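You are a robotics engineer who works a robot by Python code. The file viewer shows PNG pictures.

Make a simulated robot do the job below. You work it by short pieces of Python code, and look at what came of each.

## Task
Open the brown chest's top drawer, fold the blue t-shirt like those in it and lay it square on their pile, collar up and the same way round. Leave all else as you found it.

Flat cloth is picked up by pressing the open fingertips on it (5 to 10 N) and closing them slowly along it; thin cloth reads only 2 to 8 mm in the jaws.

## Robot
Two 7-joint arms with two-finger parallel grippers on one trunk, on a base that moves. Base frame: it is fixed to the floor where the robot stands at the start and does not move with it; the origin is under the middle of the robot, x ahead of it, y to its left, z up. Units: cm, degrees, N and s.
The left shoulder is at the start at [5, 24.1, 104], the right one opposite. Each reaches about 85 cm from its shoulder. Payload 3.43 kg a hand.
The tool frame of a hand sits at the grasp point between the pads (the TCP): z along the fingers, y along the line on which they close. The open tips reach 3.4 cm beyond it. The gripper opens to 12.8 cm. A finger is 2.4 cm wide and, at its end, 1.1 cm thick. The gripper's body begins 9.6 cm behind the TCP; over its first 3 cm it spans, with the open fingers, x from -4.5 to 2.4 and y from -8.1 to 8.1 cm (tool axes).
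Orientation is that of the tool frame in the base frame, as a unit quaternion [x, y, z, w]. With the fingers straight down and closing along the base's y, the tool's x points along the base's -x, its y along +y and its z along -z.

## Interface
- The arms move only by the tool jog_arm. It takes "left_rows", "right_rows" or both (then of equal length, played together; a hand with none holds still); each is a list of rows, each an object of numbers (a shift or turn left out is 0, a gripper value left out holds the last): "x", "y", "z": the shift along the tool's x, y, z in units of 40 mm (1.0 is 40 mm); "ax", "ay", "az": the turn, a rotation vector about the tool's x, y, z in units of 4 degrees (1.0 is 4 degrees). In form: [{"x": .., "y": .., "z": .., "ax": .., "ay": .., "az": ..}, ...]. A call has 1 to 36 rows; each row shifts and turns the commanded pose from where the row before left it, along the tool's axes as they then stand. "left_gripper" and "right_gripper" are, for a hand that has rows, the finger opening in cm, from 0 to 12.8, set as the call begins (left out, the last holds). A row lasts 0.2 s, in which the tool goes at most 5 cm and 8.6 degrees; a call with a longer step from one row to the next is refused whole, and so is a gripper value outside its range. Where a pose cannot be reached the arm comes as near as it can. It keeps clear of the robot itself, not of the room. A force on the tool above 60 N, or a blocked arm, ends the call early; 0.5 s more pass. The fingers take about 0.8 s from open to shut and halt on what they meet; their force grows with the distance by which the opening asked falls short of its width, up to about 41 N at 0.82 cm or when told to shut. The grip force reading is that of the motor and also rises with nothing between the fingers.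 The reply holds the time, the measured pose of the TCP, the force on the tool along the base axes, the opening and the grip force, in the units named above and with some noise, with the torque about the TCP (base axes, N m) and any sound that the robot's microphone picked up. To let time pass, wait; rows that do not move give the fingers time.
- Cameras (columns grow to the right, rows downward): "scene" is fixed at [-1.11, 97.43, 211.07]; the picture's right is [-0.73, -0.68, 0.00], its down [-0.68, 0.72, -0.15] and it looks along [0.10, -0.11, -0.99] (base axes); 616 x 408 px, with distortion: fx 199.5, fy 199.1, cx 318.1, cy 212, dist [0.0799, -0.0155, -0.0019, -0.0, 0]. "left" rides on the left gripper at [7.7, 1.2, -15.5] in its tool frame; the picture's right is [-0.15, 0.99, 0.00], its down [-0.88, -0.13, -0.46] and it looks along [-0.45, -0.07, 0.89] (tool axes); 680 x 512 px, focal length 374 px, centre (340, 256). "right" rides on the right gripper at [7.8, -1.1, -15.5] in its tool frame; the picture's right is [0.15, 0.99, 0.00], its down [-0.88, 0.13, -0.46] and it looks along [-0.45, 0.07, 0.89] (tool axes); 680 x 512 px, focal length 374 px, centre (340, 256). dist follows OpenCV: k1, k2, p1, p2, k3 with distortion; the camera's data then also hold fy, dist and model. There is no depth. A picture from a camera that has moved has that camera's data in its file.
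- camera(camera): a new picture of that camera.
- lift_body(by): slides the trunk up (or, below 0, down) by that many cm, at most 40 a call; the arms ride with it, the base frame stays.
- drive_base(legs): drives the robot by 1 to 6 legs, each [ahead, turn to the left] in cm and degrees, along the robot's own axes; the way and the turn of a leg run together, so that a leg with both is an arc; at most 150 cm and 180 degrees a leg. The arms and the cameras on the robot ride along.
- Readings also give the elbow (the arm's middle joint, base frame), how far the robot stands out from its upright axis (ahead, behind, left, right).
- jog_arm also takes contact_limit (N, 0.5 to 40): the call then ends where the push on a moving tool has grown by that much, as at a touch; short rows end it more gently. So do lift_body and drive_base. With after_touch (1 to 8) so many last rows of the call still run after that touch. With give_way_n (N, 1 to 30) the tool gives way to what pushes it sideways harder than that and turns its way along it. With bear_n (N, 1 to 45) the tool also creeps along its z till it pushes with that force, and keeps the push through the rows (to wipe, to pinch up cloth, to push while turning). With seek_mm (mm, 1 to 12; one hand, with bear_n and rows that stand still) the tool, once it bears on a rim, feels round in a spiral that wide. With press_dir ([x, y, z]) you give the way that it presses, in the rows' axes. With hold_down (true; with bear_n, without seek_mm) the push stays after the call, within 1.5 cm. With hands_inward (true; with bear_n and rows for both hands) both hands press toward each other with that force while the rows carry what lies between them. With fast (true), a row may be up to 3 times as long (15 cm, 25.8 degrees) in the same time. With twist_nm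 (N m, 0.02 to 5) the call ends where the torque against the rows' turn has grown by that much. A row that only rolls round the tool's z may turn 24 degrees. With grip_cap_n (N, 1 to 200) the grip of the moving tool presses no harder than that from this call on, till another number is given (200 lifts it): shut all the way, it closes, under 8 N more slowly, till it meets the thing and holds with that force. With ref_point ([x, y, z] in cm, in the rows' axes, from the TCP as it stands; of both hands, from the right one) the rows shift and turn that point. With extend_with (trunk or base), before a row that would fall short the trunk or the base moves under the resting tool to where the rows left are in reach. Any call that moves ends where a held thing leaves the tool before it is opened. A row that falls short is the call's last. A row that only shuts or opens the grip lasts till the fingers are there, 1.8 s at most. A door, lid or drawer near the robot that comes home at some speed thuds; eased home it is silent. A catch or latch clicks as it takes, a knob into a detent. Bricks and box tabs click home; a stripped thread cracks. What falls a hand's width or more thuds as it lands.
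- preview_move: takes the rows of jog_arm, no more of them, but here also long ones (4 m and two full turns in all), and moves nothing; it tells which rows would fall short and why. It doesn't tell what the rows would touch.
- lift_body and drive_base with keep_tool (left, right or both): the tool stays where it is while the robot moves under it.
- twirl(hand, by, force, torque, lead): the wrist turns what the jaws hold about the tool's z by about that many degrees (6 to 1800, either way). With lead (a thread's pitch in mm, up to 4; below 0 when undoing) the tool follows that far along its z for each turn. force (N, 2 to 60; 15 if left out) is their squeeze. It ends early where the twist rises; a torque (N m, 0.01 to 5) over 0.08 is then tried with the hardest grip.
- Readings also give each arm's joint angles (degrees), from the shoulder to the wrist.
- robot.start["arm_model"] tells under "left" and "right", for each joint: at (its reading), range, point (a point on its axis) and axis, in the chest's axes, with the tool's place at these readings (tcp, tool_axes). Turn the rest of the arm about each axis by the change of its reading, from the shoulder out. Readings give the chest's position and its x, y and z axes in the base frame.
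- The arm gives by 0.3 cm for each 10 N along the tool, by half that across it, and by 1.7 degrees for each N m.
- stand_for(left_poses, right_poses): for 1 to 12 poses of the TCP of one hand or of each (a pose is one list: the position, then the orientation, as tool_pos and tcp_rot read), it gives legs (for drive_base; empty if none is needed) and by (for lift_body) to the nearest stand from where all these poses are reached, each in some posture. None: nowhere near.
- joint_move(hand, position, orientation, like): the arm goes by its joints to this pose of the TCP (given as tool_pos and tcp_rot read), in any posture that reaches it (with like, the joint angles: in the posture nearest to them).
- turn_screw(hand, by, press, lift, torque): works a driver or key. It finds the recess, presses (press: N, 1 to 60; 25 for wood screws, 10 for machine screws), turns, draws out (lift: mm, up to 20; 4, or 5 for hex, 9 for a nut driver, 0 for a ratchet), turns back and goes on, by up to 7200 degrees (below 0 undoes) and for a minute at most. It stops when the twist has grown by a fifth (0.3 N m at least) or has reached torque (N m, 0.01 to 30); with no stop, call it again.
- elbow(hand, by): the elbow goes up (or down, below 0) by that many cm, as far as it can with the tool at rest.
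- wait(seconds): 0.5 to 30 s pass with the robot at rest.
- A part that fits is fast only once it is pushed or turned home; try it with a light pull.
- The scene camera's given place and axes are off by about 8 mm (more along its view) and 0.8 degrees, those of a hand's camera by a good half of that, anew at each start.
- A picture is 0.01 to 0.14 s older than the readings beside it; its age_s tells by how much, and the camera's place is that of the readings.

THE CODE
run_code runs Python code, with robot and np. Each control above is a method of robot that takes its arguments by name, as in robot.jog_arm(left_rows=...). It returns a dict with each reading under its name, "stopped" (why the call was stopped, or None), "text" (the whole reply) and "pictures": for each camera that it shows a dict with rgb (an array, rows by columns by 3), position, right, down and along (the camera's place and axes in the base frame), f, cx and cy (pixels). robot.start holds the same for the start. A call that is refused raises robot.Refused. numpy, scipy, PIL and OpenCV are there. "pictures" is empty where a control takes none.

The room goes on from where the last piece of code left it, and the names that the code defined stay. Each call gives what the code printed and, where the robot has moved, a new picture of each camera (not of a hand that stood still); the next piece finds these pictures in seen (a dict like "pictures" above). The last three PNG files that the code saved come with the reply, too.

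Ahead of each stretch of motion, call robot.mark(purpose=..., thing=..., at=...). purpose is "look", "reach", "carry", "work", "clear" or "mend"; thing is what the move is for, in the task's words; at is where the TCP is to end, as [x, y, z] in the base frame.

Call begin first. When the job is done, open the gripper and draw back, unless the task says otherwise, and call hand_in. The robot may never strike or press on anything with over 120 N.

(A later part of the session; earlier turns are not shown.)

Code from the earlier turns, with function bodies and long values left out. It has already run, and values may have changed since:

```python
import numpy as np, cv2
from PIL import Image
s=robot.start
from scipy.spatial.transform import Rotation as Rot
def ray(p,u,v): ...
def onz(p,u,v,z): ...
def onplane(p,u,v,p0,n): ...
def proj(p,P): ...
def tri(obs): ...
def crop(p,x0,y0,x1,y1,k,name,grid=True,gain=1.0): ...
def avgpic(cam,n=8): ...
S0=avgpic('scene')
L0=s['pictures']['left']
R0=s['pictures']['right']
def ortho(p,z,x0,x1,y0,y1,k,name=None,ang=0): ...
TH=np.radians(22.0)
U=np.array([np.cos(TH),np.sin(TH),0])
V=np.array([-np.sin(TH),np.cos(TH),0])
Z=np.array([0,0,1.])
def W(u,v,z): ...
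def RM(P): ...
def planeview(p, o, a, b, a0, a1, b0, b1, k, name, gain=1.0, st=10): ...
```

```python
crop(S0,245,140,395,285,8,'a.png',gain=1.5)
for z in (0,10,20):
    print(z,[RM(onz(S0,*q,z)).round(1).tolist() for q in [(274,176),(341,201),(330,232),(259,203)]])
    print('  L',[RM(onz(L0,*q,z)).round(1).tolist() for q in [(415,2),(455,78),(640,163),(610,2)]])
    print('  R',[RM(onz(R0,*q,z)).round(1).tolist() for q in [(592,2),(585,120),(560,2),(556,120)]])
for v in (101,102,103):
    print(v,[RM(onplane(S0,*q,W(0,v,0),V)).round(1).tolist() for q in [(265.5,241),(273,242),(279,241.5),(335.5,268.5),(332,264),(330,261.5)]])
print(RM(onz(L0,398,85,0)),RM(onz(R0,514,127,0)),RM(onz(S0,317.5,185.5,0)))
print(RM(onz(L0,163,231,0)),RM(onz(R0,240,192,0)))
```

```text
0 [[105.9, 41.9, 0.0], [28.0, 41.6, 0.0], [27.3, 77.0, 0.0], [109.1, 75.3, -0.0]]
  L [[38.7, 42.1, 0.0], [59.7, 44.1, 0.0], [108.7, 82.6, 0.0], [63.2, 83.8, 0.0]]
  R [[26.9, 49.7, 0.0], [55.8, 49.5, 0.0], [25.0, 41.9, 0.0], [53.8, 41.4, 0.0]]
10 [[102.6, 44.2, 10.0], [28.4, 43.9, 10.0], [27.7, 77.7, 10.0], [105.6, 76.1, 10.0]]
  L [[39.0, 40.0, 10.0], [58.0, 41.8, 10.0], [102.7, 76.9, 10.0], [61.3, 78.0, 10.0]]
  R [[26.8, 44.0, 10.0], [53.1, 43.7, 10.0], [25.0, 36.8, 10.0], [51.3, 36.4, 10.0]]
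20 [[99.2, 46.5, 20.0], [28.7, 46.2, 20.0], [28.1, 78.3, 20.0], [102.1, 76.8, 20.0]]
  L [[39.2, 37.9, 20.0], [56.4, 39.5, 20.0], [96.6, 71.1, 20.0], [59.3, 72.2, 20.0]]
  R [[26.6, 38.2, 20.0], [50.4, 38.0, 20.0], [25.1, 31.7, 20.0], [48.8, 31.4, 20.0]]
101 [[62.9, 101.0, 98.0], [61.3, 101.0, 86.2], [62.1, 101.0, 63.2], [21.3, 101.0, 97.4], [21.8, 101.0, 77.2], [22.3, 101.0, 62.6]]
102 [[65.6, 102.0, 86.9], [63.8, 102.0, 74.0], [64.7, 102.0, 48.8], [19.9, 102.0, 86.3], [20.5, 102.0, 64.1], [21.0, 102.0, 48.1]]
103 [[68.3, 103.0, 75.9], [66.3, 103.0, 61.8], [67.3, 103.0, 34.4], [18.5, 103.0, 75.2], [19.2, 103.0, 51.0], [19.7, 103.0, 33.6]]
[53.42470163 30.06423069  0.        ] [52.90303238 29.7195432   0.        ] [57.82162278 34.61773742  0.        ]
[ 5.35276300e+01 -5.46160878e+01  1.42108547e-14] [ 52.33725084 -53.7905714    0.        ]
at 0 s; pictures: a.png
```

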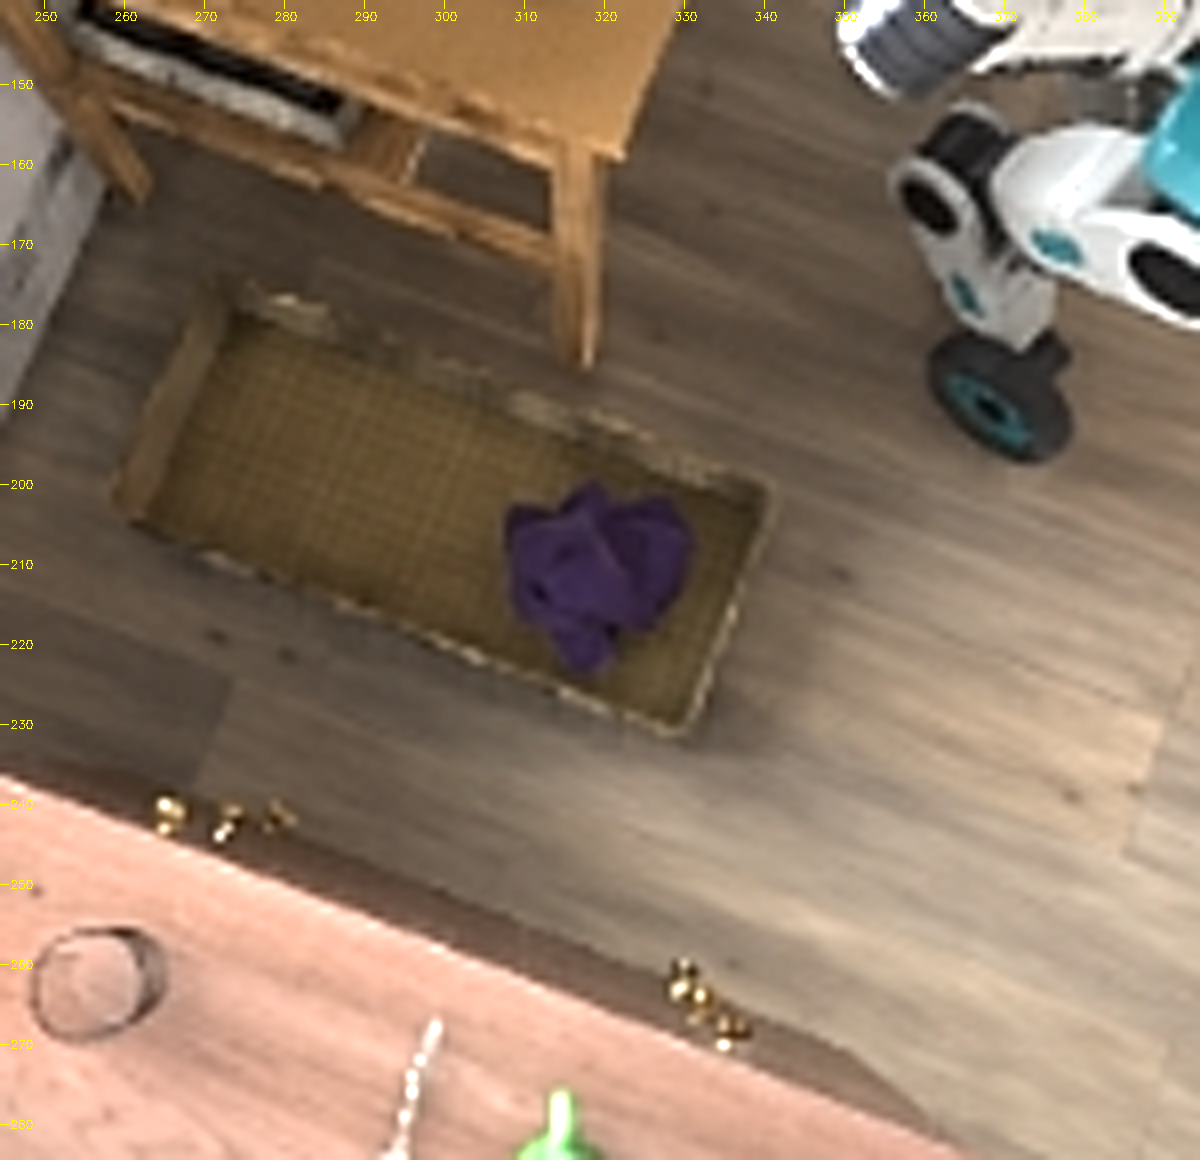

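```python
from scipy.spatial.transform import Slerp
from scipy.optimize import least_squares
ST={'r':s}
def upd(r):
    ST['r']=r; return r
def pose(h,r=None):
    r=r or ST['r']; return np.array(r[h+'_tool_pos'],float),Rot.from_quat(r[h+'_tcp_rot'])
def show(r,hs=('left','right')):
    print('t',r.get('time'),'stopped',r.get('stopped'),'base',r.get('robot x, y, heading'),'trunk',r.get('trunk travel left (down, up)'))
    for h in hs:
        p,R=pose(h,r);M=R.as_matrix()
        print(' ',h,'room',RM(p).round(2),'z',RM(M[:,2]).round(2),'y',RM(M[:,1]).round(2),'F',RM(r[h+'_wrist_force']).round(1),'w',r[h+'_gripper_width'],'g',r[h+'_finger_force'],'q',r[h+'_joint angles'],'elb',RM(r[h+'_elbow']).round(0))
def ori(zr,yr):
    z=W(*zr);z/=np.linalg.norm(z);y=W(*yr);y=y-z*(y@z);y/=np.linalg.norm(y)
    return Rot.from_matrix(np.stack([np.cross(y,z),y,z],1))
def torows(poses):
    rows=[]
    for (p0,R0_),(p1,R1) in zip(poses[:-1],poses[1:]):
        d=R0_.inv().apply(p1-p0)/4;w=np.degrees((R0_.inv()*R1).as_rotvec())/4
        rows.append(dict(x=float(d[0]),y=float(d[1]),z=float(d[2]),ax=float(w[0]),ay=float(w[1]),az=float(w[2])))
    return rows
def line(a,b,n=None,step=3.5,astep=7.0,ease=True):
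    p0,R0_=a;p1,R1=b
    if n is None:
        n=max(1,int(np.ceil(max(np.linalg.norm(p1-p0)/step,np.degrees((R0_.inv()*R1).magnitude())/astep))))
        if ease and n>3: n+=1
    t=np.linspace(0,1,n+1)
    if ease and n>3:
        w=np.ones(n);w[0]=w[-1]=.5;t=np.r_[0,np.cumsum(w)/w.sum()];t[-1]=1
    sl=Slerp([0,1],Rot.concatenate([R0_,R1]))
    return [(p0+(p1-p0)*k,sl(k)) for k in t]
AM=s['arm_model']
def fk(h,q):
    m=AM[h];Rr=np.eye(3);t=np.zeros(3);pts=[]
    for i in range(7):
        a=np.array(m['axis'][i]);c=np.array(m['point'][i]);pts.append(Rr@c+t)
        Ri=Rot.from_rotvec(a/np.linalg.norm(a)*np.radians(q[i]-m['at'][i])).as_matrix()
        t=Rr@(c-Ri@c)+t;Rr=Rr@Ri
    return Rr@np.array(m['tcp'])+t,Rr@np.array(m['tool_axes']).T,pts
def ik(h,p,R,q0,base,zc):
    Rb=Rot.from_euler('z',base[2],degrees=True);pc=Rb.inv().apply(p-np.array([base[0],base[1],zc]));Rc=(Rb.inv()*R).as_matrix()
    lo,hi=np.array(AM[h]['range']).T
    def f(q):
        a,b,_=fk(h,q);return np.r_[a-pc,20*Rot.from_matrix(Rc.T@b).as_rotvec(),.002*(q-q0)]
    o=least_squares(f,np.clip(q0,lo+2.1,hi-2.1),bounds=(lo+2,hi-2));return o.x,float(np.linalg.norm(o.fun[:6]))
def basep(u,v,hd): P=W(u,v,0);return [P[0],P[1],hd+22]
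q0=np.array(s['right_joint angles'])
for tilt in (45,60,75):
    t=np.radians(tilt);R=ori((0,np.sin(t),-np.cos(t)),(-1,0,0))
    for v in (97,80,62):
        q,e=ik('right',W(15,v,70),R,q0,basep(0,24,90),104);print(tilt,v,q.round(0),round(e,2))
# rough scene-camera check on the fingertips
for h in ('left','right'):
    p,R=pose(h)
    print(h,proj(S0,[p+R.apply([0,sg*6.9,3.4]) for sg in (1,-1)]).round(1))
print(robot.preview_move(right_rows=[dict(z=-1)])['text'])
```

```text
45 97 [  82.   18. -112.   60. -132.   39. -106.] 0.0
45 80 [  81.   36. -112.  107. -156.   64.  -83.] 0.0
45 62 [  98.   19. -145.  138. -162.   85.  -38.] 0.27
60 97 [  90.   11. -141.   66. -162.   38.  -54.] 0.02
60 80 [  99.   15. -145.  107. -162.   68.  -43.] 1.86
60 62 [  90.    8. -145.  134. -162.  105.  -30.] 2.63
75 97 [  87.    4. -145.   62. -162.   50.  -47.] 3.53
75 80 [  93.    7. -145.  103. -162.   84.  -37.] 4.81
75 62 [  86.    3. -145.  129. -162.  113.  -27.] 5.31
left [[335.2 129.3]
 [349.9 114.1]]
right [[375.6  90.5]
 [390.4  75.2]]
every row is in reach
at 0 s; pictures: scene
```

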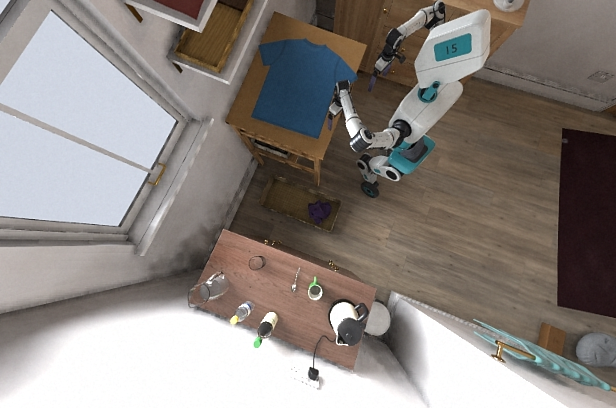

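```python
def adj(p,x):
    q=dict(p);Rr=Rot.from_rotvec(np.radians(x[:3]))
    for k in ('right','down','along'): q[k]=Rr.apply(p[k])
    q['position']=np.array(p['position'])+x[3:6];return q
def adjh(p,x):  # correction in camera axes
    M=np.stack([p['right'],p['down'],p['along']],1);return adj(p,np.r_[M@x[:3],M@x[3:6]])
pl,Rl=pose('left',s);pr,Rr_=pose('right',s)
crop(L0,150,180,290,320,6,'a.png');crop(R0,400,190,520,310,6,'b.png');crop(S0,315,60,405,145,12,'c.png',gain=1.4)
for p,h in ((L0,'left'),(R0,'right')):
    P,R=pose(h,s)
    print(h,proj(p,[P+R.apply([sx,sg*6.4,3.4]) for sg in (1,-1) for sx in (1.2,-1.2)]).round(1).tolist())
```

```text
left [[456.5, 188.9], [456.8, 230.8], [219.6, 222.3], [231.8, 260.8]]
right [[460.3, 222.4], [448.1, 260.8], [223.7, 188.7], [223.4, 230.5]]
at 0 s; pictures: a.png, b.png, c.png
```

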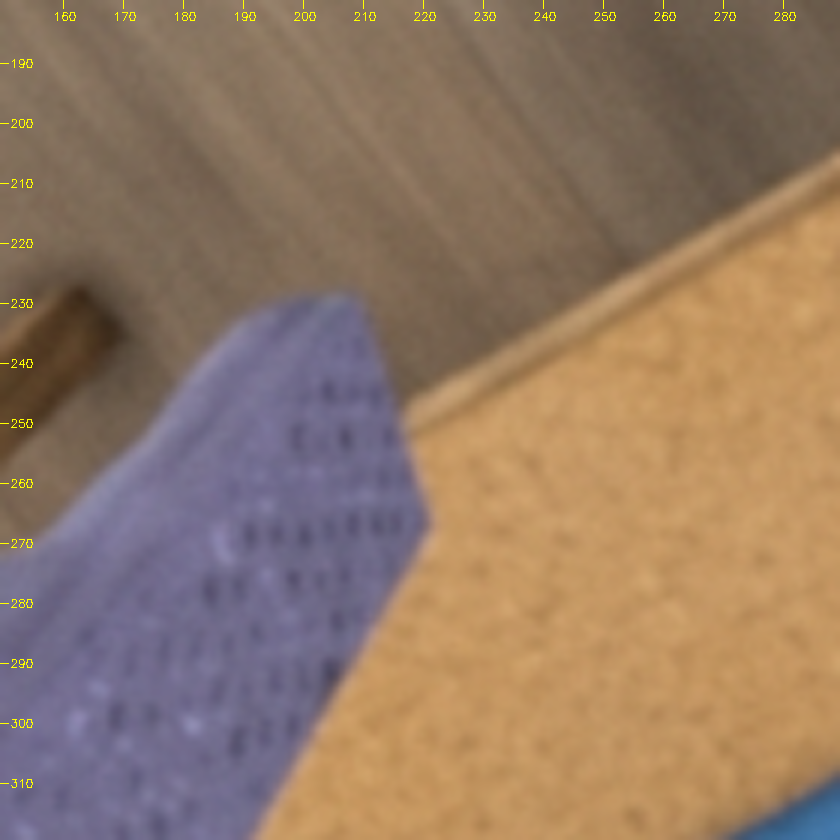

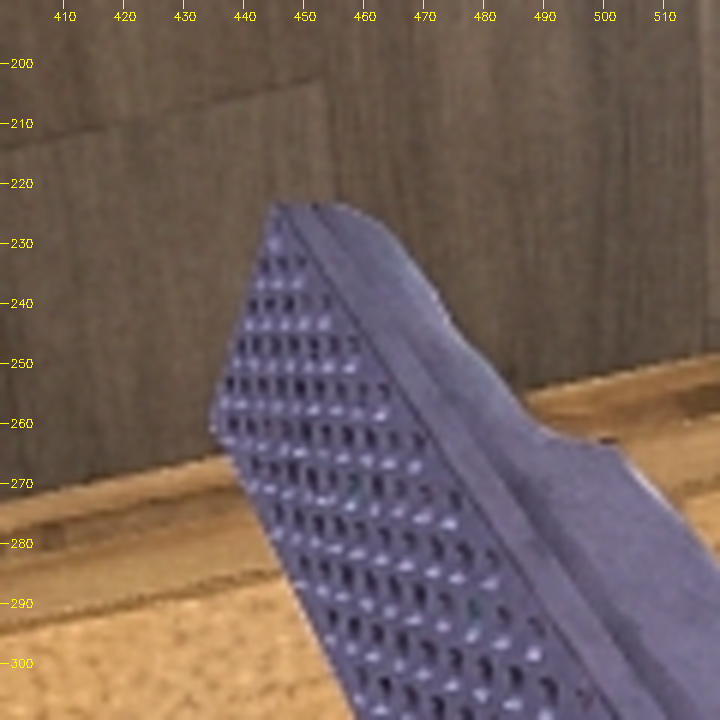

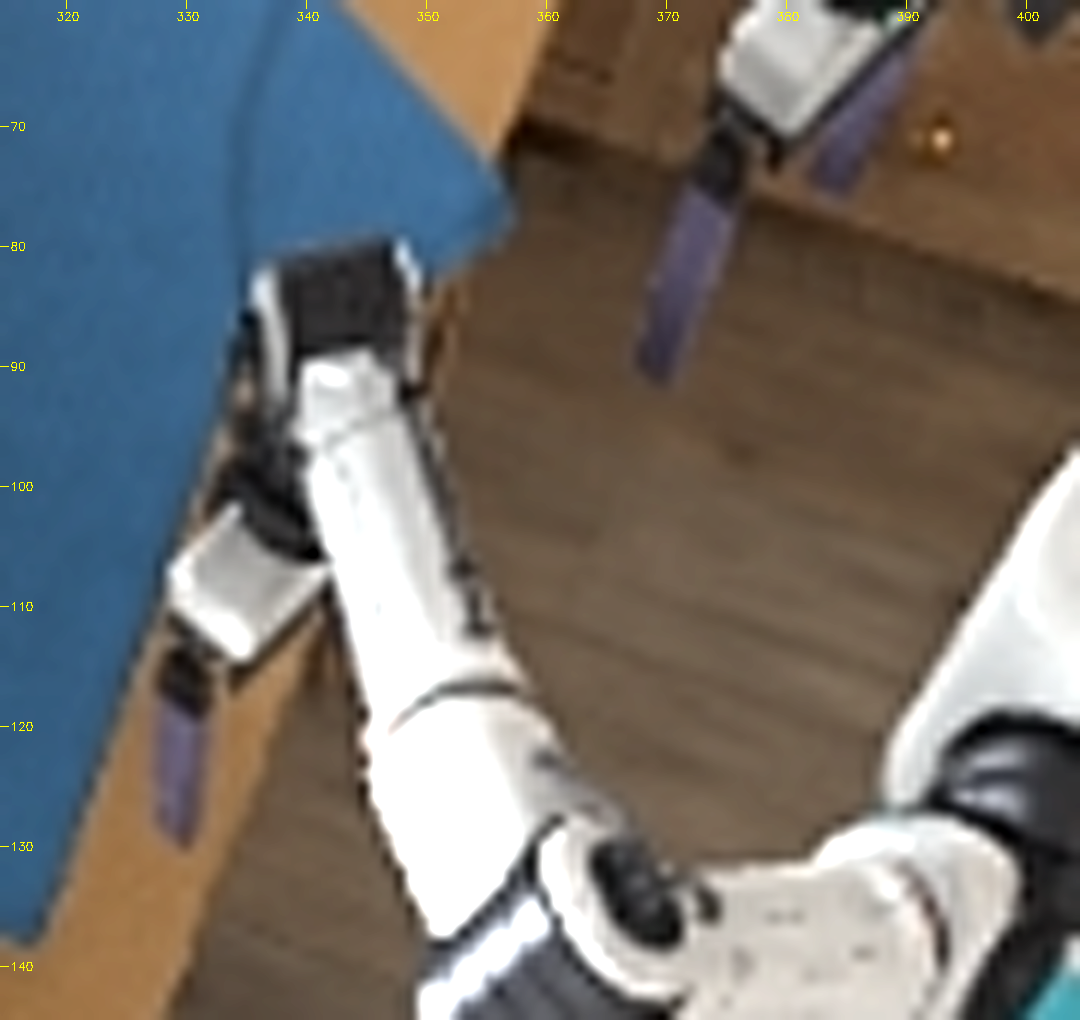

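```python
L0=avgpic('left',4);R0=avgpic('right',4)
def tiles(items,name,k=8,r=24,gain=1.0):
    out=[]
    for p,u,v in items:
        im=cv2.copyMakeBorder(p['rgb'],r,r,r,r,cv2.BORDER_CONSTANT)
        ui,vi=int(round(u)),int(round(v))
        c=cv2.resize(im[vi:vi+2*r+1,ui:ui+2*r+1],None,fx=k,fy=k,interpolation=cv2.INTER_CUBIC)
        c=np.clip(c.astype(float)*gain,0,255).astype(np.uint8).copy()
        X=int((u-ui+r+.5)*k);Y=int((v-vi+r+.5)*k)
        cv2.circle(c,(X,Y),2,(255,0,0),-1)
        for d in range(-20,21,10):
            cv2.line(c,(X+d*k,0),(X+d*k,8),(255,255,0),1);cv2.line(c,(0,Y+d*k),(8,Y+d*k),(255,255,0),1)
        cv2.putText(c,'%.1f,%.1f'%(u,v),(12,26),0,.55,(255,255,0),1);out.append(c)
    while len(out)%4: out.append(np.zeros_like(out[0]))
    Image.fromarray(np.vstack([np.hstack(out[i:i+4]) for i in range(0,len(out),4)])).save(name)
tiles([(L0,458,194),(L0,459,234),(R0,213,192),(R0,213,230),(L0,569,54),(L0,457,218),(L0,398,85),(L0,163,231),(R0,514,127),(R0,240,192),(R0,247,306),(R0,379,338)],'a.png')
```

```text
at 0 s; pictures: a.png
```

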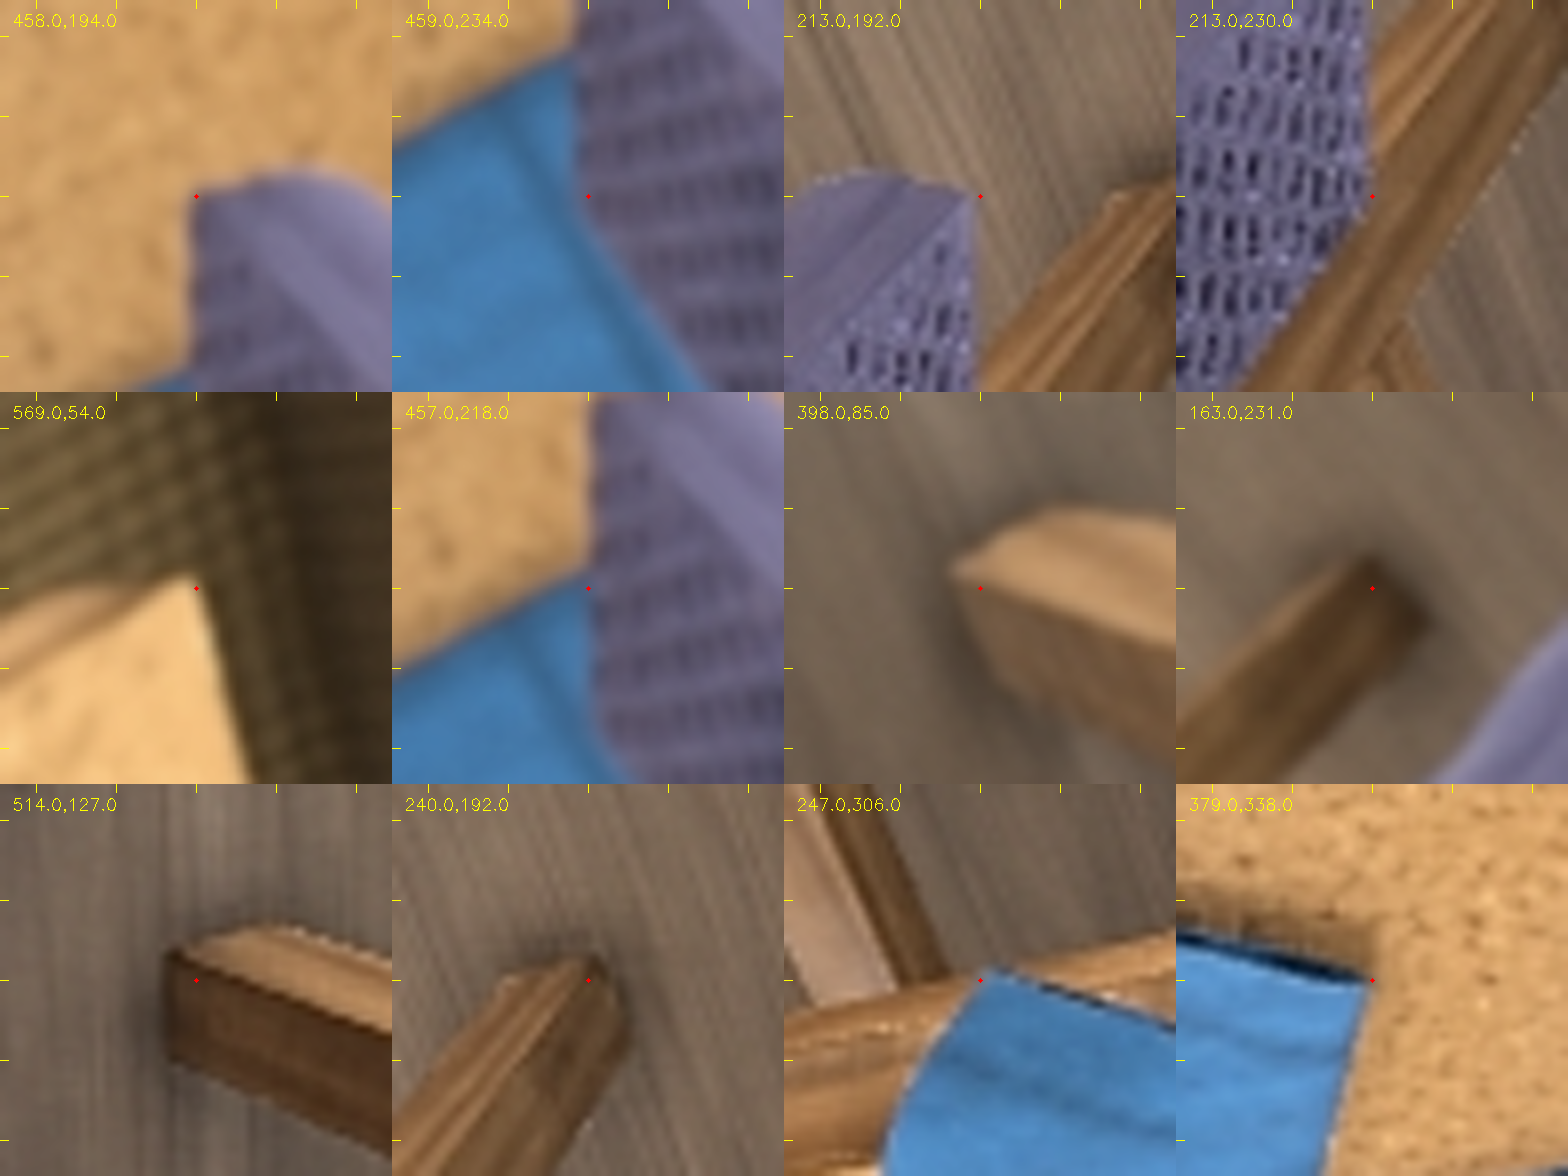

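```python
CAL={'scene':np.zeros(6),'left':np.zeros(6),'right':np.zeros(6)}
def C(p,cam): return adjh(p,CAL[cam])
KN=[]  # known 3d points: (cam,pic,P,u,v,sigma)
for cam,p,uv in (('left',L0,[(457.3,193.3),(457.5,235),(209,229),(221,266.5)]),('right',R0,[(445,223.5),(434,261),(212,191.7),(212.7,231.5)])):
    P,R=pose(cam,s)
    for (sx,sg),(u,v) in zip([(1,1),(-1,1),(1,-1),(-1,-1)],uv): KN.append((cam,p,P+R.apply([1.2*sx,6.4*sg,3.4]),u,v,1.5))
KN+= [('scene',S0,pl+Rl.apply([0,6.9,3.4]),329.5,129.8,.6),('scene',S0,pr+Rr_.apply([0,6.9,3.4]),369.1,90.8,.6),('scene',S0,pr+Rr_.apply([0,-6.7,3.4]),383.6,75.3,.6)]
PT={'tc':[('left',L0,569,52.3),('scene',S0,322.5,159.3)],
    'f1':[('left',L0,394.3,83),('right',R0,510.3,123.5)],
    'f1b':[('left',L0,409,75),('right',R0,523,120),('scene',S0,317.7,185.7)],
    'f2':[('left',L0,163,226.7),('right',R0,240.3,188.5)],
    'sl':[('right',R0,248,304.3),('scene',S0,357.5,77)]}
ZK={'f1':0,'f1b':0,'f2':0}
def BA(verbose=True):
    names=list(PT);X0=[tri([(C(p,c),u,v) for c,p,u,v in PT[n]])[0] for n in names]
    cams=['scene','left','right']
    def f(x):
        cal={c:x[6*i:6*i+6] for i,c in enumerate(cams)};r=[]
        for c,p,P,u,v,sg in KN: r+=list((proj(adjh(p,cal[c]),P)[0]-[u,v])/sg)
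        for i,n in enumerate(names):
            X=x[18+3*i:21+3*i]
            for c,p,u,v in PT[n]: r+=list((proj(adjh(p,cal[c]),X)[0]-[u,v])/(.6 if c=='scene' else 1.5))
            if n in ZK: r.append((X[2]-ZK[n])/.15)
        r+=list(cal['scene']/[.8,.8,.8,.8,.8,1.5])+list(cal['left']/.5)+list(cal['right']/.5)
        return np.array(r)
    o=least_squares(f,np.r_[CAL['scene'],CAL['left'],CAL['right'],np.ravel(X0)],loss='soft_l1')
    for i,c in enumerate(cams): CAL[c]=o.x[6*i:6*i+6]
    PX={n:o.x[18+3*i:21+3*i] for i,n in enumerate(names)}
    if verbose:
        print({c:CAL[c].round(2).tolist() for c in cams});print({n:RM(X).round(1).tolist() for n,X in PX.items()});print('res',np.abs(o.fun).max().round(1),np.sqrt(np.mean(o.fun**2)).round(2))
    return PX
PX=BA()
Sc=C(S0,'scene');zt=PX['tc'][2]
print('table',[RM(onz(Sc,*q,zt)).round(1).tolist() for q in [(274,10.5),(366.5,44.5),(322.5,159.3),(224.5,120.5)]])
print('B',[RM(onz(Sc,*q,80)).round(1).tolist() for q in [(223,228),(376,289),(353,371)]])
print('basket',[RM(onz(Sc,*q,12)).round(1).tolist() for q in [(274,176),(341,201),(330,232),(259,203)]])
print('knobs',[RM(onz(Sc,*q,70)).round(1).tolist() for q in [(265.5,241),(335.5,268.5)]])
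planeview(Sc,W(0,0,zt),-V,U,-45,75,35,135,10,'a.png',1.4);
```

```text
{'scene': [-0.26, 1.13, 0.75, 0.32, -0.57, -0.19], 'left': [0.07, -0.06, 0.02, 0.29, -0.33, 0.93], 'right': [-0.48, 0.13, 0.1, 0.67, -0.21, -0.39]}
{'tc': [49.9, 35.0, 77.0], 'f1': [52.5, 29.6, 0.0], 'f1b': [52.6, 33.5, -0.0], 'f2': [52.3, -52.7, 0.0], 'sl': [46.7, -30.6, 77.7]}
res 1.9 0.56
table [[122.0, -58.1, 77.0], [49.4, -57.8, 77.0], [49.8, 35.0, 77.0], [123.4, 33.3, 77.0]]
B [[93.3, 102.7, 80.0], [-11.0, 104.8, 80.0], [-11.3, 152.0, 80.0]]
basket [[97.2, 42.8, 12.0], [24.0, 43.4, 12.0], [23.9, 76.9, 12.0], [100.7, 74.1, 12.0]]
knobs [[67.2, 102.1, 70.0], [15.3, 102.9, 70.0]]
at 0 s; pictures: a.png
```

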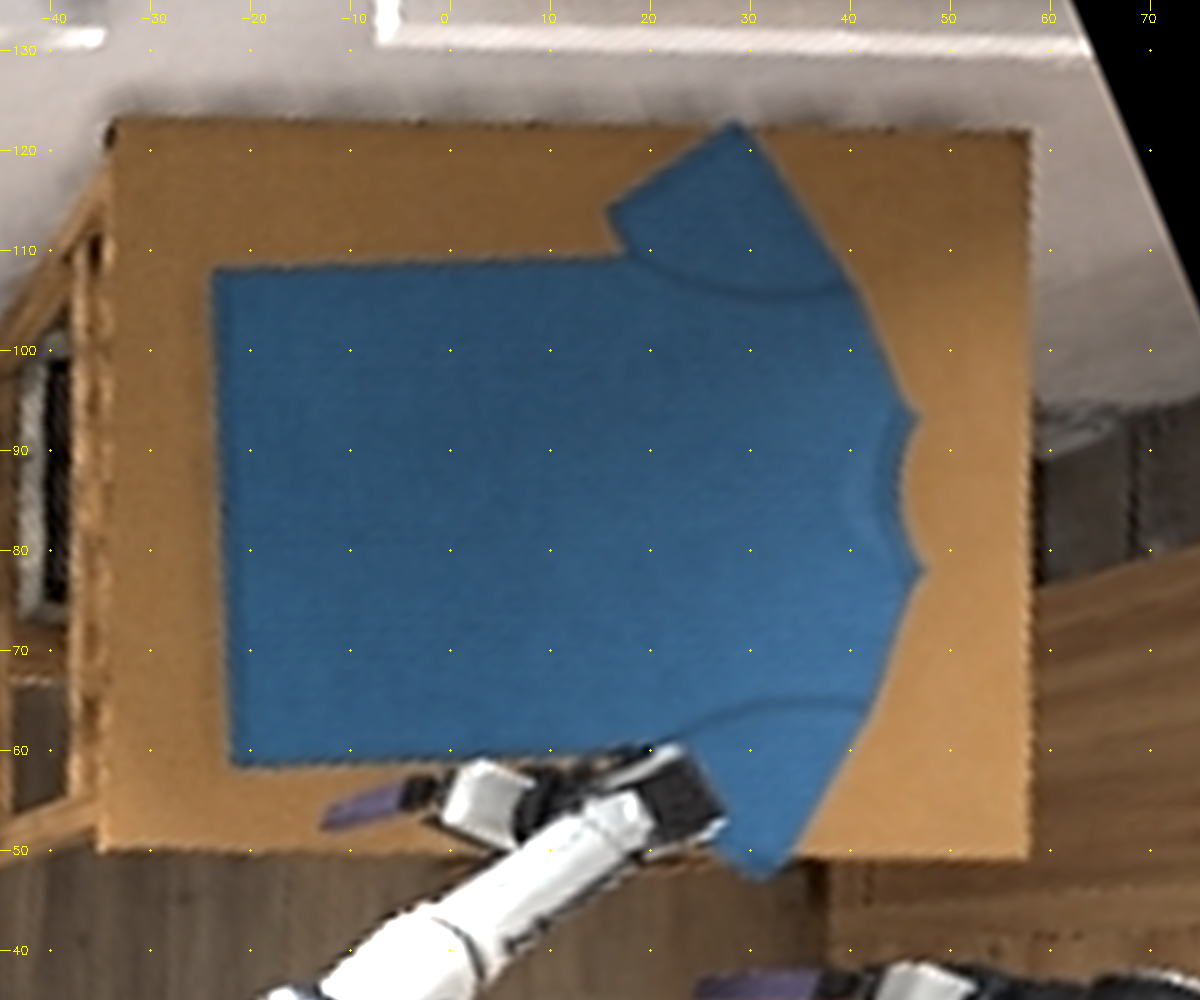

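```python
robot.mark(purpose='reach',thing="brown chest's top drawer",at=W(15.3,102,70).round(1).tolist())
r=upd(robot.drive_base(legs=[[0,116],[29,0]]));show(r);print(r['text'][-600:])
```

```text
t 12.8 stopped stopped in leg 2: the robot was blocked (base on something outside, right, 0.08 m up); the commanded pose is now the measured one base [-10.42, 24.66, 113.1] trunk [-21.2, 19.0]
  left room [-33.12  64.81  95.73] z [ 0.  0. -1.] y [-1.   -0.02  0.  ] F [-2.3  0.4  1.1] w 12.79 g 0.0 q [-20.6, 128.8, 30.6, 110.3, 125.5, -82.1, 35.1] elb [-48.  39. 122.]
  right room [ 2.2  63.58 97.06] z [-0. -0. -1.] y [-1.   -0.02  0.  ] F [ 2.7 -0.3  0.7] w 12.79 g 0.0 q [112.7, 19.9, -84.7, 101.7, -66.2, 97.9, -95.4] elb [ 32.  59. 116.]
6, 0.7, 0.7]
right_ft_torque: [-0.15, 0.45, -0.07]
right_gripper_width: 12.79
right_finger_force: 0.0
right_joint angles: [112.7, 19.9, -84.7, 101.7, -66.2, 97.9, -95.4]
right_elbow: [7.0, 67.0, 115.7]
trunk travel left (down, up): [-21.2, 19.0]
robot x, y, heading: [-10.42, 24.66, 113.1]
stands out: [44.0, 28.0, 55.0, 38.0]
chest position: [-10.4, 24.26, 104.03]
chest axes: [[-0.3933, 0.9194, 0.0002], [-0.9194, -0.3933, 0.0], [0.0001, -0.0002, 1.0]]
stops so far: 1
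stopped in leg 2: the robot was blocked (base on something outside, right, 0.08 m up); the commanded pose is now the measured one
at 13 s; pictures: scene, right, left
```

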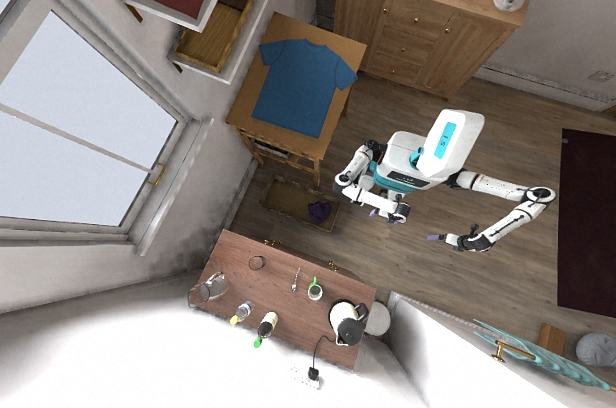

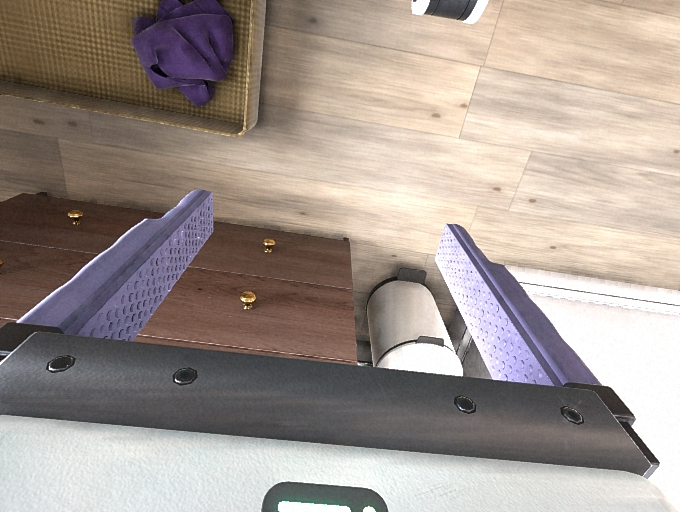

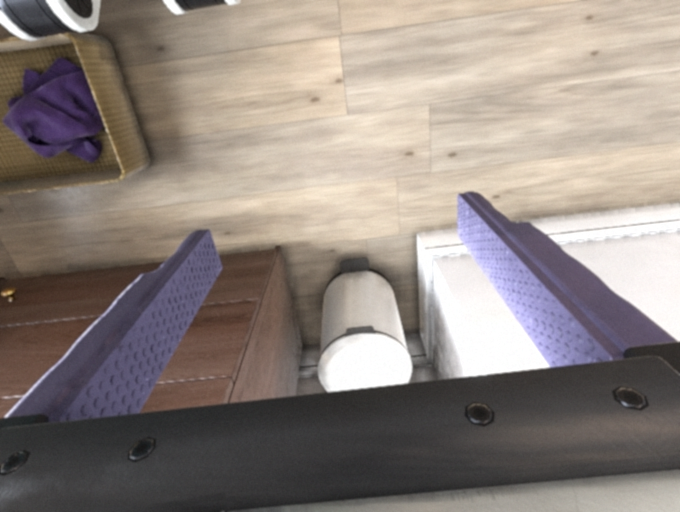

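```python
S1=avgpic('scene');R1=avgpic('right',3);L1=avgpic('left',3)
a=planeview(C(S0,'scene'),W(0,0,12),-V,U,-95,-5,-10,115,7,'a.png',1.6)
b=planeview(C(S1,'scene'),W(0,0,12),-V,U,-95,-5,-10,115,7,'b.png',1.6)
Image.fromarray(np.hstack([np.array(Image.open('a.png')),np.array(Image.open('b.png'))])).save('a.png')
tiles([(R1,269,243),(R1,248,298),(R1,75,215),(L1,8,293),(S1,335.5,268.5),(S1,265.5,241),(R1,349,238),(L1,279,247)],'b.png')
crop(S1,330,0,540,130,6,'c.png',gain=1.4)
```

```text
at 13 s; pictures: a.png, b.png, c.png
```

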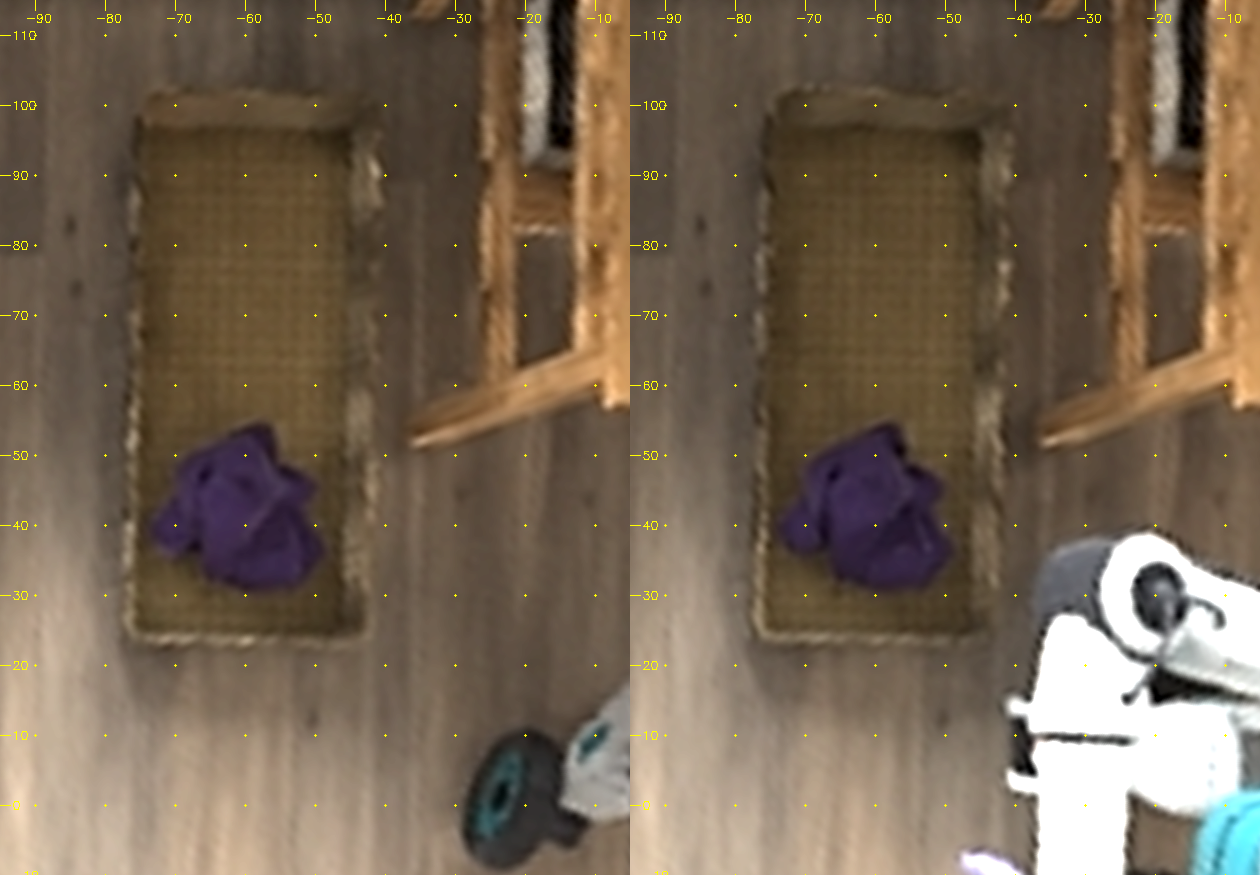

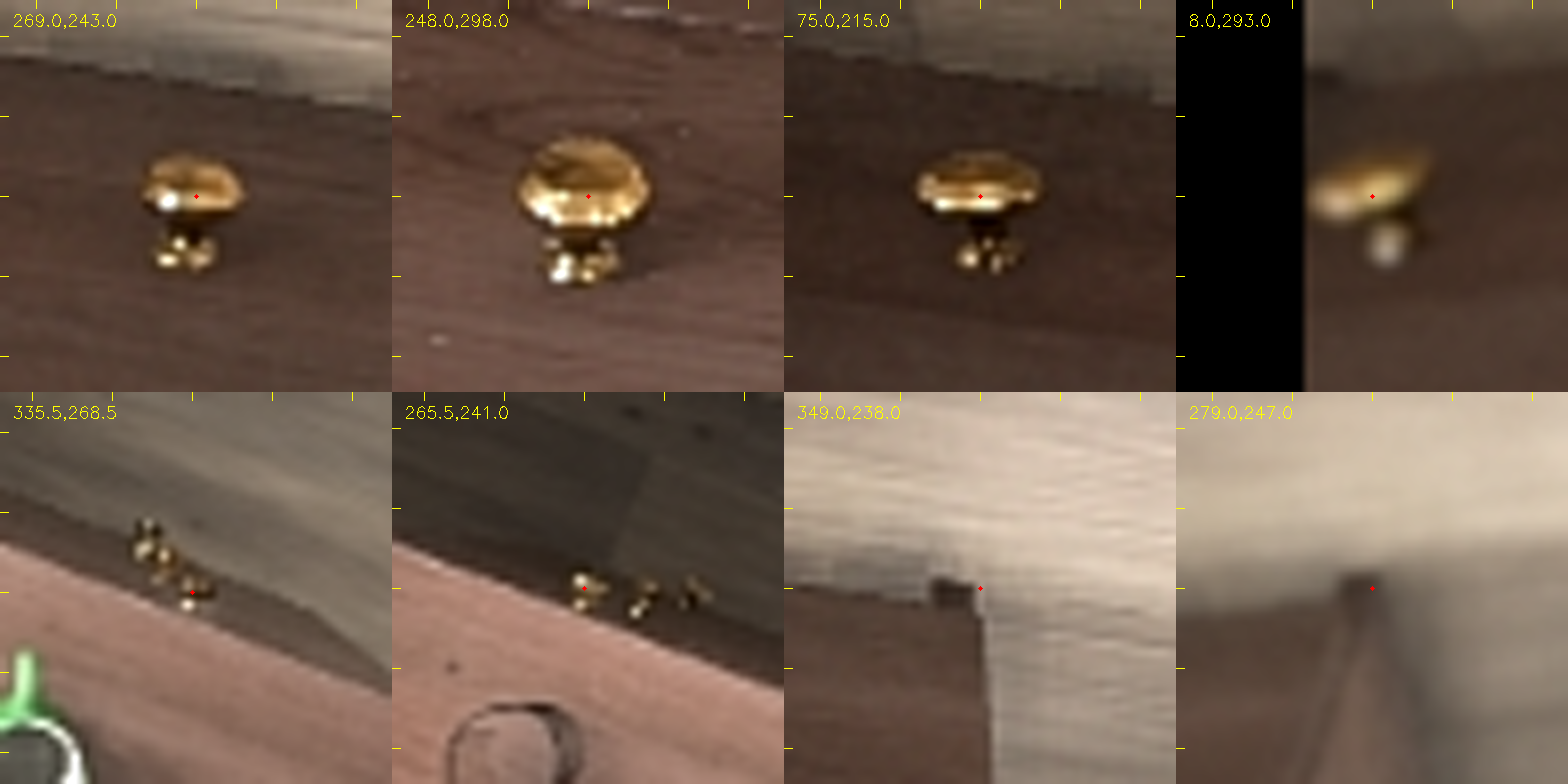

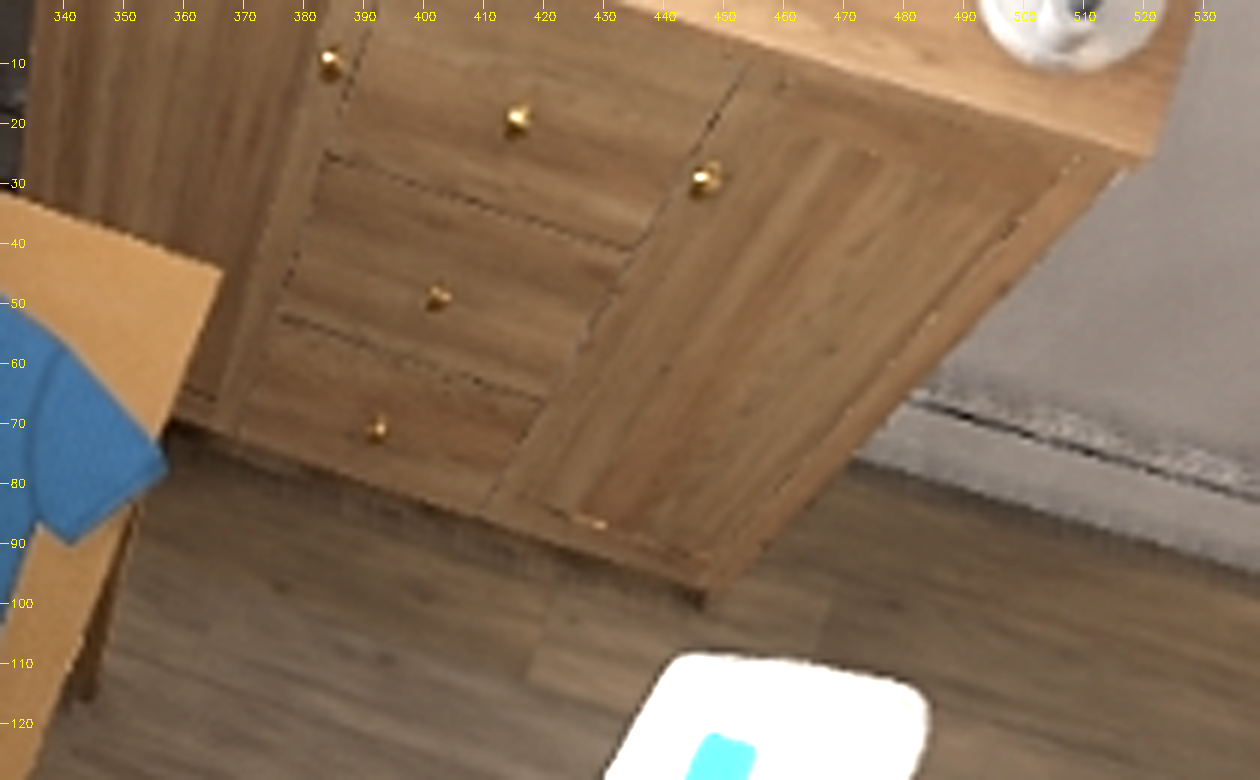

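```python
PT['k3']=[('right',R1,268.7,241.6),('left',L1,7.6,291.6),('scene',S1,330,261.6)]
PT['k3r']=[('right',R1,74.8,213.5),('scene',S1,279,241.5)]
PT['k2']=[('right',R1,247.6,296.6),('scene',S1,332,264)]
PT['cf']=[('right',R1,348,237.2),('left',L1,279.7,245.4)];ZK['cf']=0
PX=BA()
vk=RM(PX['k3'])[1]
Rc=C(R1,'right');Sc=C(S1,'scene')
print('k2',RM(onplane(Rc,247.6,296.6,W(0,vk,0),V)))
print('gaps',[RM(onplane(Rc,*q,W(0,vk+2.3,0),V)).round(1) for q in [(300,235),(300,283),(300,356),(351,289),(356,361)]])
for z in (60,65,70,75): print(z,RM(onz(Sc,335.6,268.2,z)).round(1),RM(onz(Sc,265.7,241,z)).round(1))
def ikms(h,p,R,base,zc,n=12,q0=None,seed=0):
    rg=np.random.default_rng(seed);lo,hi=np.array(AM[h]['range']).T;out=[]
    for i in range(n):
        q,e=ik(h,p,R,(q0 if (i==0 and q0 is not None) else rg.uniform(lo,hi)*.7),base,zc)
        if e<.3: out.append((round(float(np.minimum(q-lo,hi-q).min())),q.round(0).tolist()))
    return sorted(out,reverse=True)
a=pose('right')
for tilt in (45,55,65):
    t=np.radians(tilt);R=ori((0,np.sin(t),-np.cos(t)),(-1,0,0))
    P=line(a,(W(15.5,85,80),R),n=8)+line((W(15.5,85,80),R),(W(15.5,102,66),R),n=5)[1:]+line((W(15.5,102,66),R),(W(15.5,70,66),R),n=8)[1:]
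    print(tilt,robot.preview_move(right_rows=torows(P))['text'])
```

```text
{'scene': [-0.38, 1.16, 0.14, 1.28, -1.3, 0.74], 'left': [0.16, -0.0, 0.02, 0.26, -0.31, 0.97], 'right': [-0.5, 0.06, 0.03, 0.69, -0.21, -0.42]}
{'tc': [49.7, 34.8, 77.5], 'f1': [52.5, 29.6, -0.0], 'f1b': [52.4, 33.4, 0.0], 'f2': [52.2, -52.7, -0.0], 'sl': [47.0, -30.8, 77.3], 'k3': [8.2, 76.1, 72.2], 'k3r': [65.0, 101.6, 21.3], 'k2': [14.6, 101.6, 47.7], 'cf': [-8.4, 106.5, 0.0]}
res 44.6 6.72
k2 [ 8.08720075 76.14695769 83.5723651 ]
gaps [array([ 4.7, 78.4, 63.4]), array([ 3.5, 78.4, 76.3]), array([ 2.4, 78.4, 88.1]), array([-2.4, 78.4, 76.1]), array([-2.5, 78.4, 87.8])]
60 [ 12.9 102.4  60. ] [ 68.  102.2  60. ]
65 [ 13.6 101.9  65. ] [ 66.9 101.8  65. ]
70 [ 14.3 101.5  70. ] [ 65.8 101.3  70. ]
75 [ 15.1 101.   75. ] [ 64.7 100.9  75. ]
45 right hand would fall short: row 20, 21 (row 20: joint 3, 5 at its end (1 is at the shoulder); short by 1.2 cm and 1.0 degrees; another posture of the arm reaches the last pose; with extend_with the robot looks for a place from which the rows are in reach)
55 right hand would fall short: row 16, 17, 18, 19, 20, 21 (row 16: joint 3, 5 at its end (1 is at the shoulder); short by 2.9 cm and 0.0 degrees; another posture of the arm reaches the last pose; with extend_with the robot looks for a place from which the rows are in reach)
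65 right hand would fall short: row 8, 9, 10, 11, 12, 13, 14, 15, 16, 17, 18, 19, 20, 21 (row 8: joint 3, 5 at its end (1 is at the shoulder); short by 0.9 cm and 2.0 degrees; another posture of the arm reaches the last pose; with extend_with the robot looks for a place from which the rows are in reach)
at 13 s; pictures: scene
```

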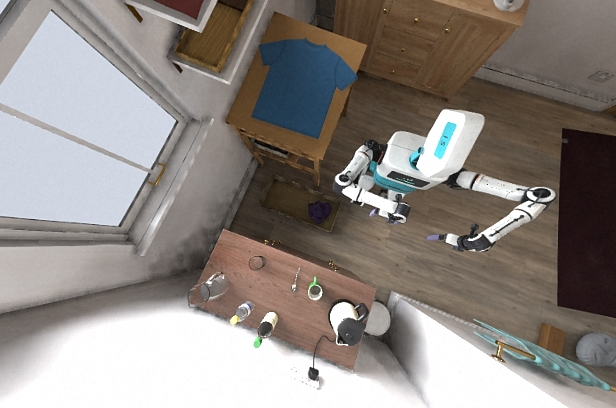

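```python
PT['k3']=[('right',R1,268.7,241.6),('scene',S1,330,261.6)]
PT['k3r']=[('right',R1,74.8,213.5),('scene',S1,279,241.5),('left',L1,7.6,291.6)]
PX=BA()
vk=RM(PX['k3r'])[1]
Rc=C(R1,'right');Sc=C(S1,'scene')
print('k2',RM(onplane(Rc,247.6,296.6,W(0,vk,0),V)),RM(onplane(Rc,268.7,241.6,W(0,vk,0),V)))
print('gaps',[RM(onplane(Rc,*q,W(0,vk+2.3,0),V)).round(1) for q in [(300,235),(300,283),(300,356),(351,289),(356,361)]])
for z in (65,70,75,80): print(z,RM(onz(Sc,335.6,268.2,z)).round(1),RM(onz(Sc,265.7,241,z)).round(1))
for tilt in (35,45,55):
  for yaw in (0,15,30):
    t=np.radians(tilt);R=Rot.from_euler('z',yaw,degrees=True)*ori((0,np.sin(t),-np.cos(t)),(-1,0,0))
    P=line(a,(W(15,85,88),R),n=8)+line((W(15,85,88),R),(W(15,102,75),R),n=5)[1:]+line((W(15,102,75),R),(W(15,70,75),R),n=8)[1:]
    print(tilt,yaw,robot.preview_move(right_rows=torows(P))['text'][:170])
```

```text
{'scene': [-0.2, 1.21, 0.57, 0.4, -0.46, 0.08], 'left': [0.09, 0.04, -0.05, 0.25, -0.32, 0.95], 'right': [-0.53, 0.01, 0.06, 0.71, -0.23, -0.43]}
{'tc': [49.8, 35.0, 77.1], 'f1': [52.5, 29.5, -0.0], 'f1b': [52.6, 33.4, -0.0], 'f2': [52.4, -52.8, -0.0], 'sl': [46.8, -30.7, 77.6], 'k3': [14.8, 103.0, 18.6], 'k3r': [65.8, 102.0, 20.8], 'k2': [15.0, 102.6, 46.2], 'cf': [-8.4, 106.6, 0.0]}
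res 1.9 0.55
k2 [ 14.67794297 102.00660528  47.21185786] [ 14.7203474  102.00660528  20.35380457]
gaps [array([  7. , 104.3,   8.3]), array([  4.4, 104.3,  35.5]), array([  2.1, 104.3,  60.4]), array([ -8.2, 104.3,  35. ]), array([ -8.5, 104.3,  59.9])]
65 [ 14.3 102.9  65. ] [ 67.8 102.3  65. ]
70 [ 15.  102.4  70. ] [ 66.7 101.9  70. ]
75 [ 15.7 102.   75. ] [ 65.5 101.5  75. ]
80 [ 16.5 101.6  80. ] [ 64.4 101.1  80. ]
35 0 every row is in reach
35 15 every row is in reach
35 30 right hand would fall short: row 12, 13, 14 (row 12: joint 7 at its end (1 is at the shoulder); short by 3.8 cm and 0.0 degrees; another posture of the arm reaches the la
45 0 every row is in reach
45 15 every row is in reach
45 30 right hand would fall short: row 12, 13, 14 (row 12: joint 7 at its end (1 is at the shoulder); short by 0.9 cm and 0.0 degrees; another posture of the arm reaches the la
55 0 right hand would fall short: row 20, 21 (row 20: joint 3, 5 at its end (1 is at the shoulder); short by 1.2 cm and 1.0 degrees; another posture of the arm reaches the las
55 15 right hand would fall short: row 18, 19, 20, 21 (row 18: joint 5 at its end (1 is at the shoulder); short by 2.6 cm and 0.0 degrees; another posture of the arm reaches th
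55 30 every row is in reach
at 13 s; pictures: scene
```

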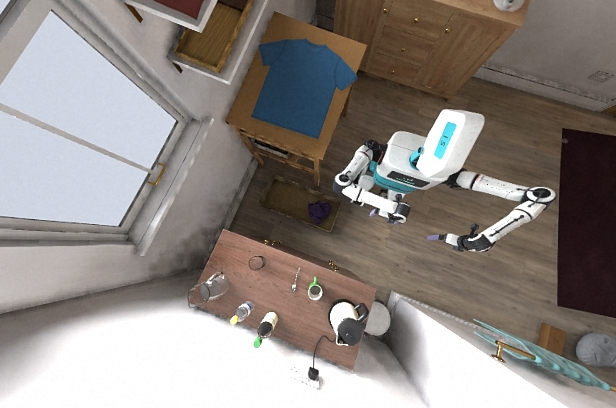

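```python
def jog(L=None,R=None,lg=None,rg=None,check=True,**kw):
    k={}
    if L is not None: k['left_rows']=torows(L)
    if R is not None: k['right_rows']=torows(R)
    if L is not None and R is not None: assert len(L)==len(R),(len(L),len(R))
    if check:
        t=robot.preview_move(**k)['text']
        if 'fall short' in t: raise RuntimeError(t)
    if lg is not None: k['left_gripper']=lg
    if rg is not None: k['right_gripper']=rg
    r=upd(robot.jog_arm(**k,**kw));show(r,[h for h,x in (('left',L),('right',R)) if x is not None]);return r
t=np.radians(47);Rk=ori((0,np.sin(t),-np.cos(t)),(-1,0,0));zk=Rk.apply([0,0,1])
K=W(15,102.2,73)
robot.mark(purpose='reach',thing="brown chest's top drawer knob",at=(K-2*zk).round(1).tolist())
r=jog(R=line(pose('right'),(K-15*zk,Rk)),rg=7.0)
R2=avgpic('right',3)
print(proj(C(R2,'right'),K))
```

```text
t 15.4 stopped None base [-10.42, 24.65, 113.1] trunk [-21.2, 19.0]
  right room [15.06 91.27 83.28] z [-0.    0.73 -0.68] y [-1. -0. -0.] F [1.3 0.1 1.8] w 6.99 g 0.1 q [94.6, 36.7, -104.6, 97.6, -135.1, 60.7, -101.2] elb [ 40.  58. 106.]
[[330.62620041 170.30483028]]
at 15 s; pictures: scene, right
```

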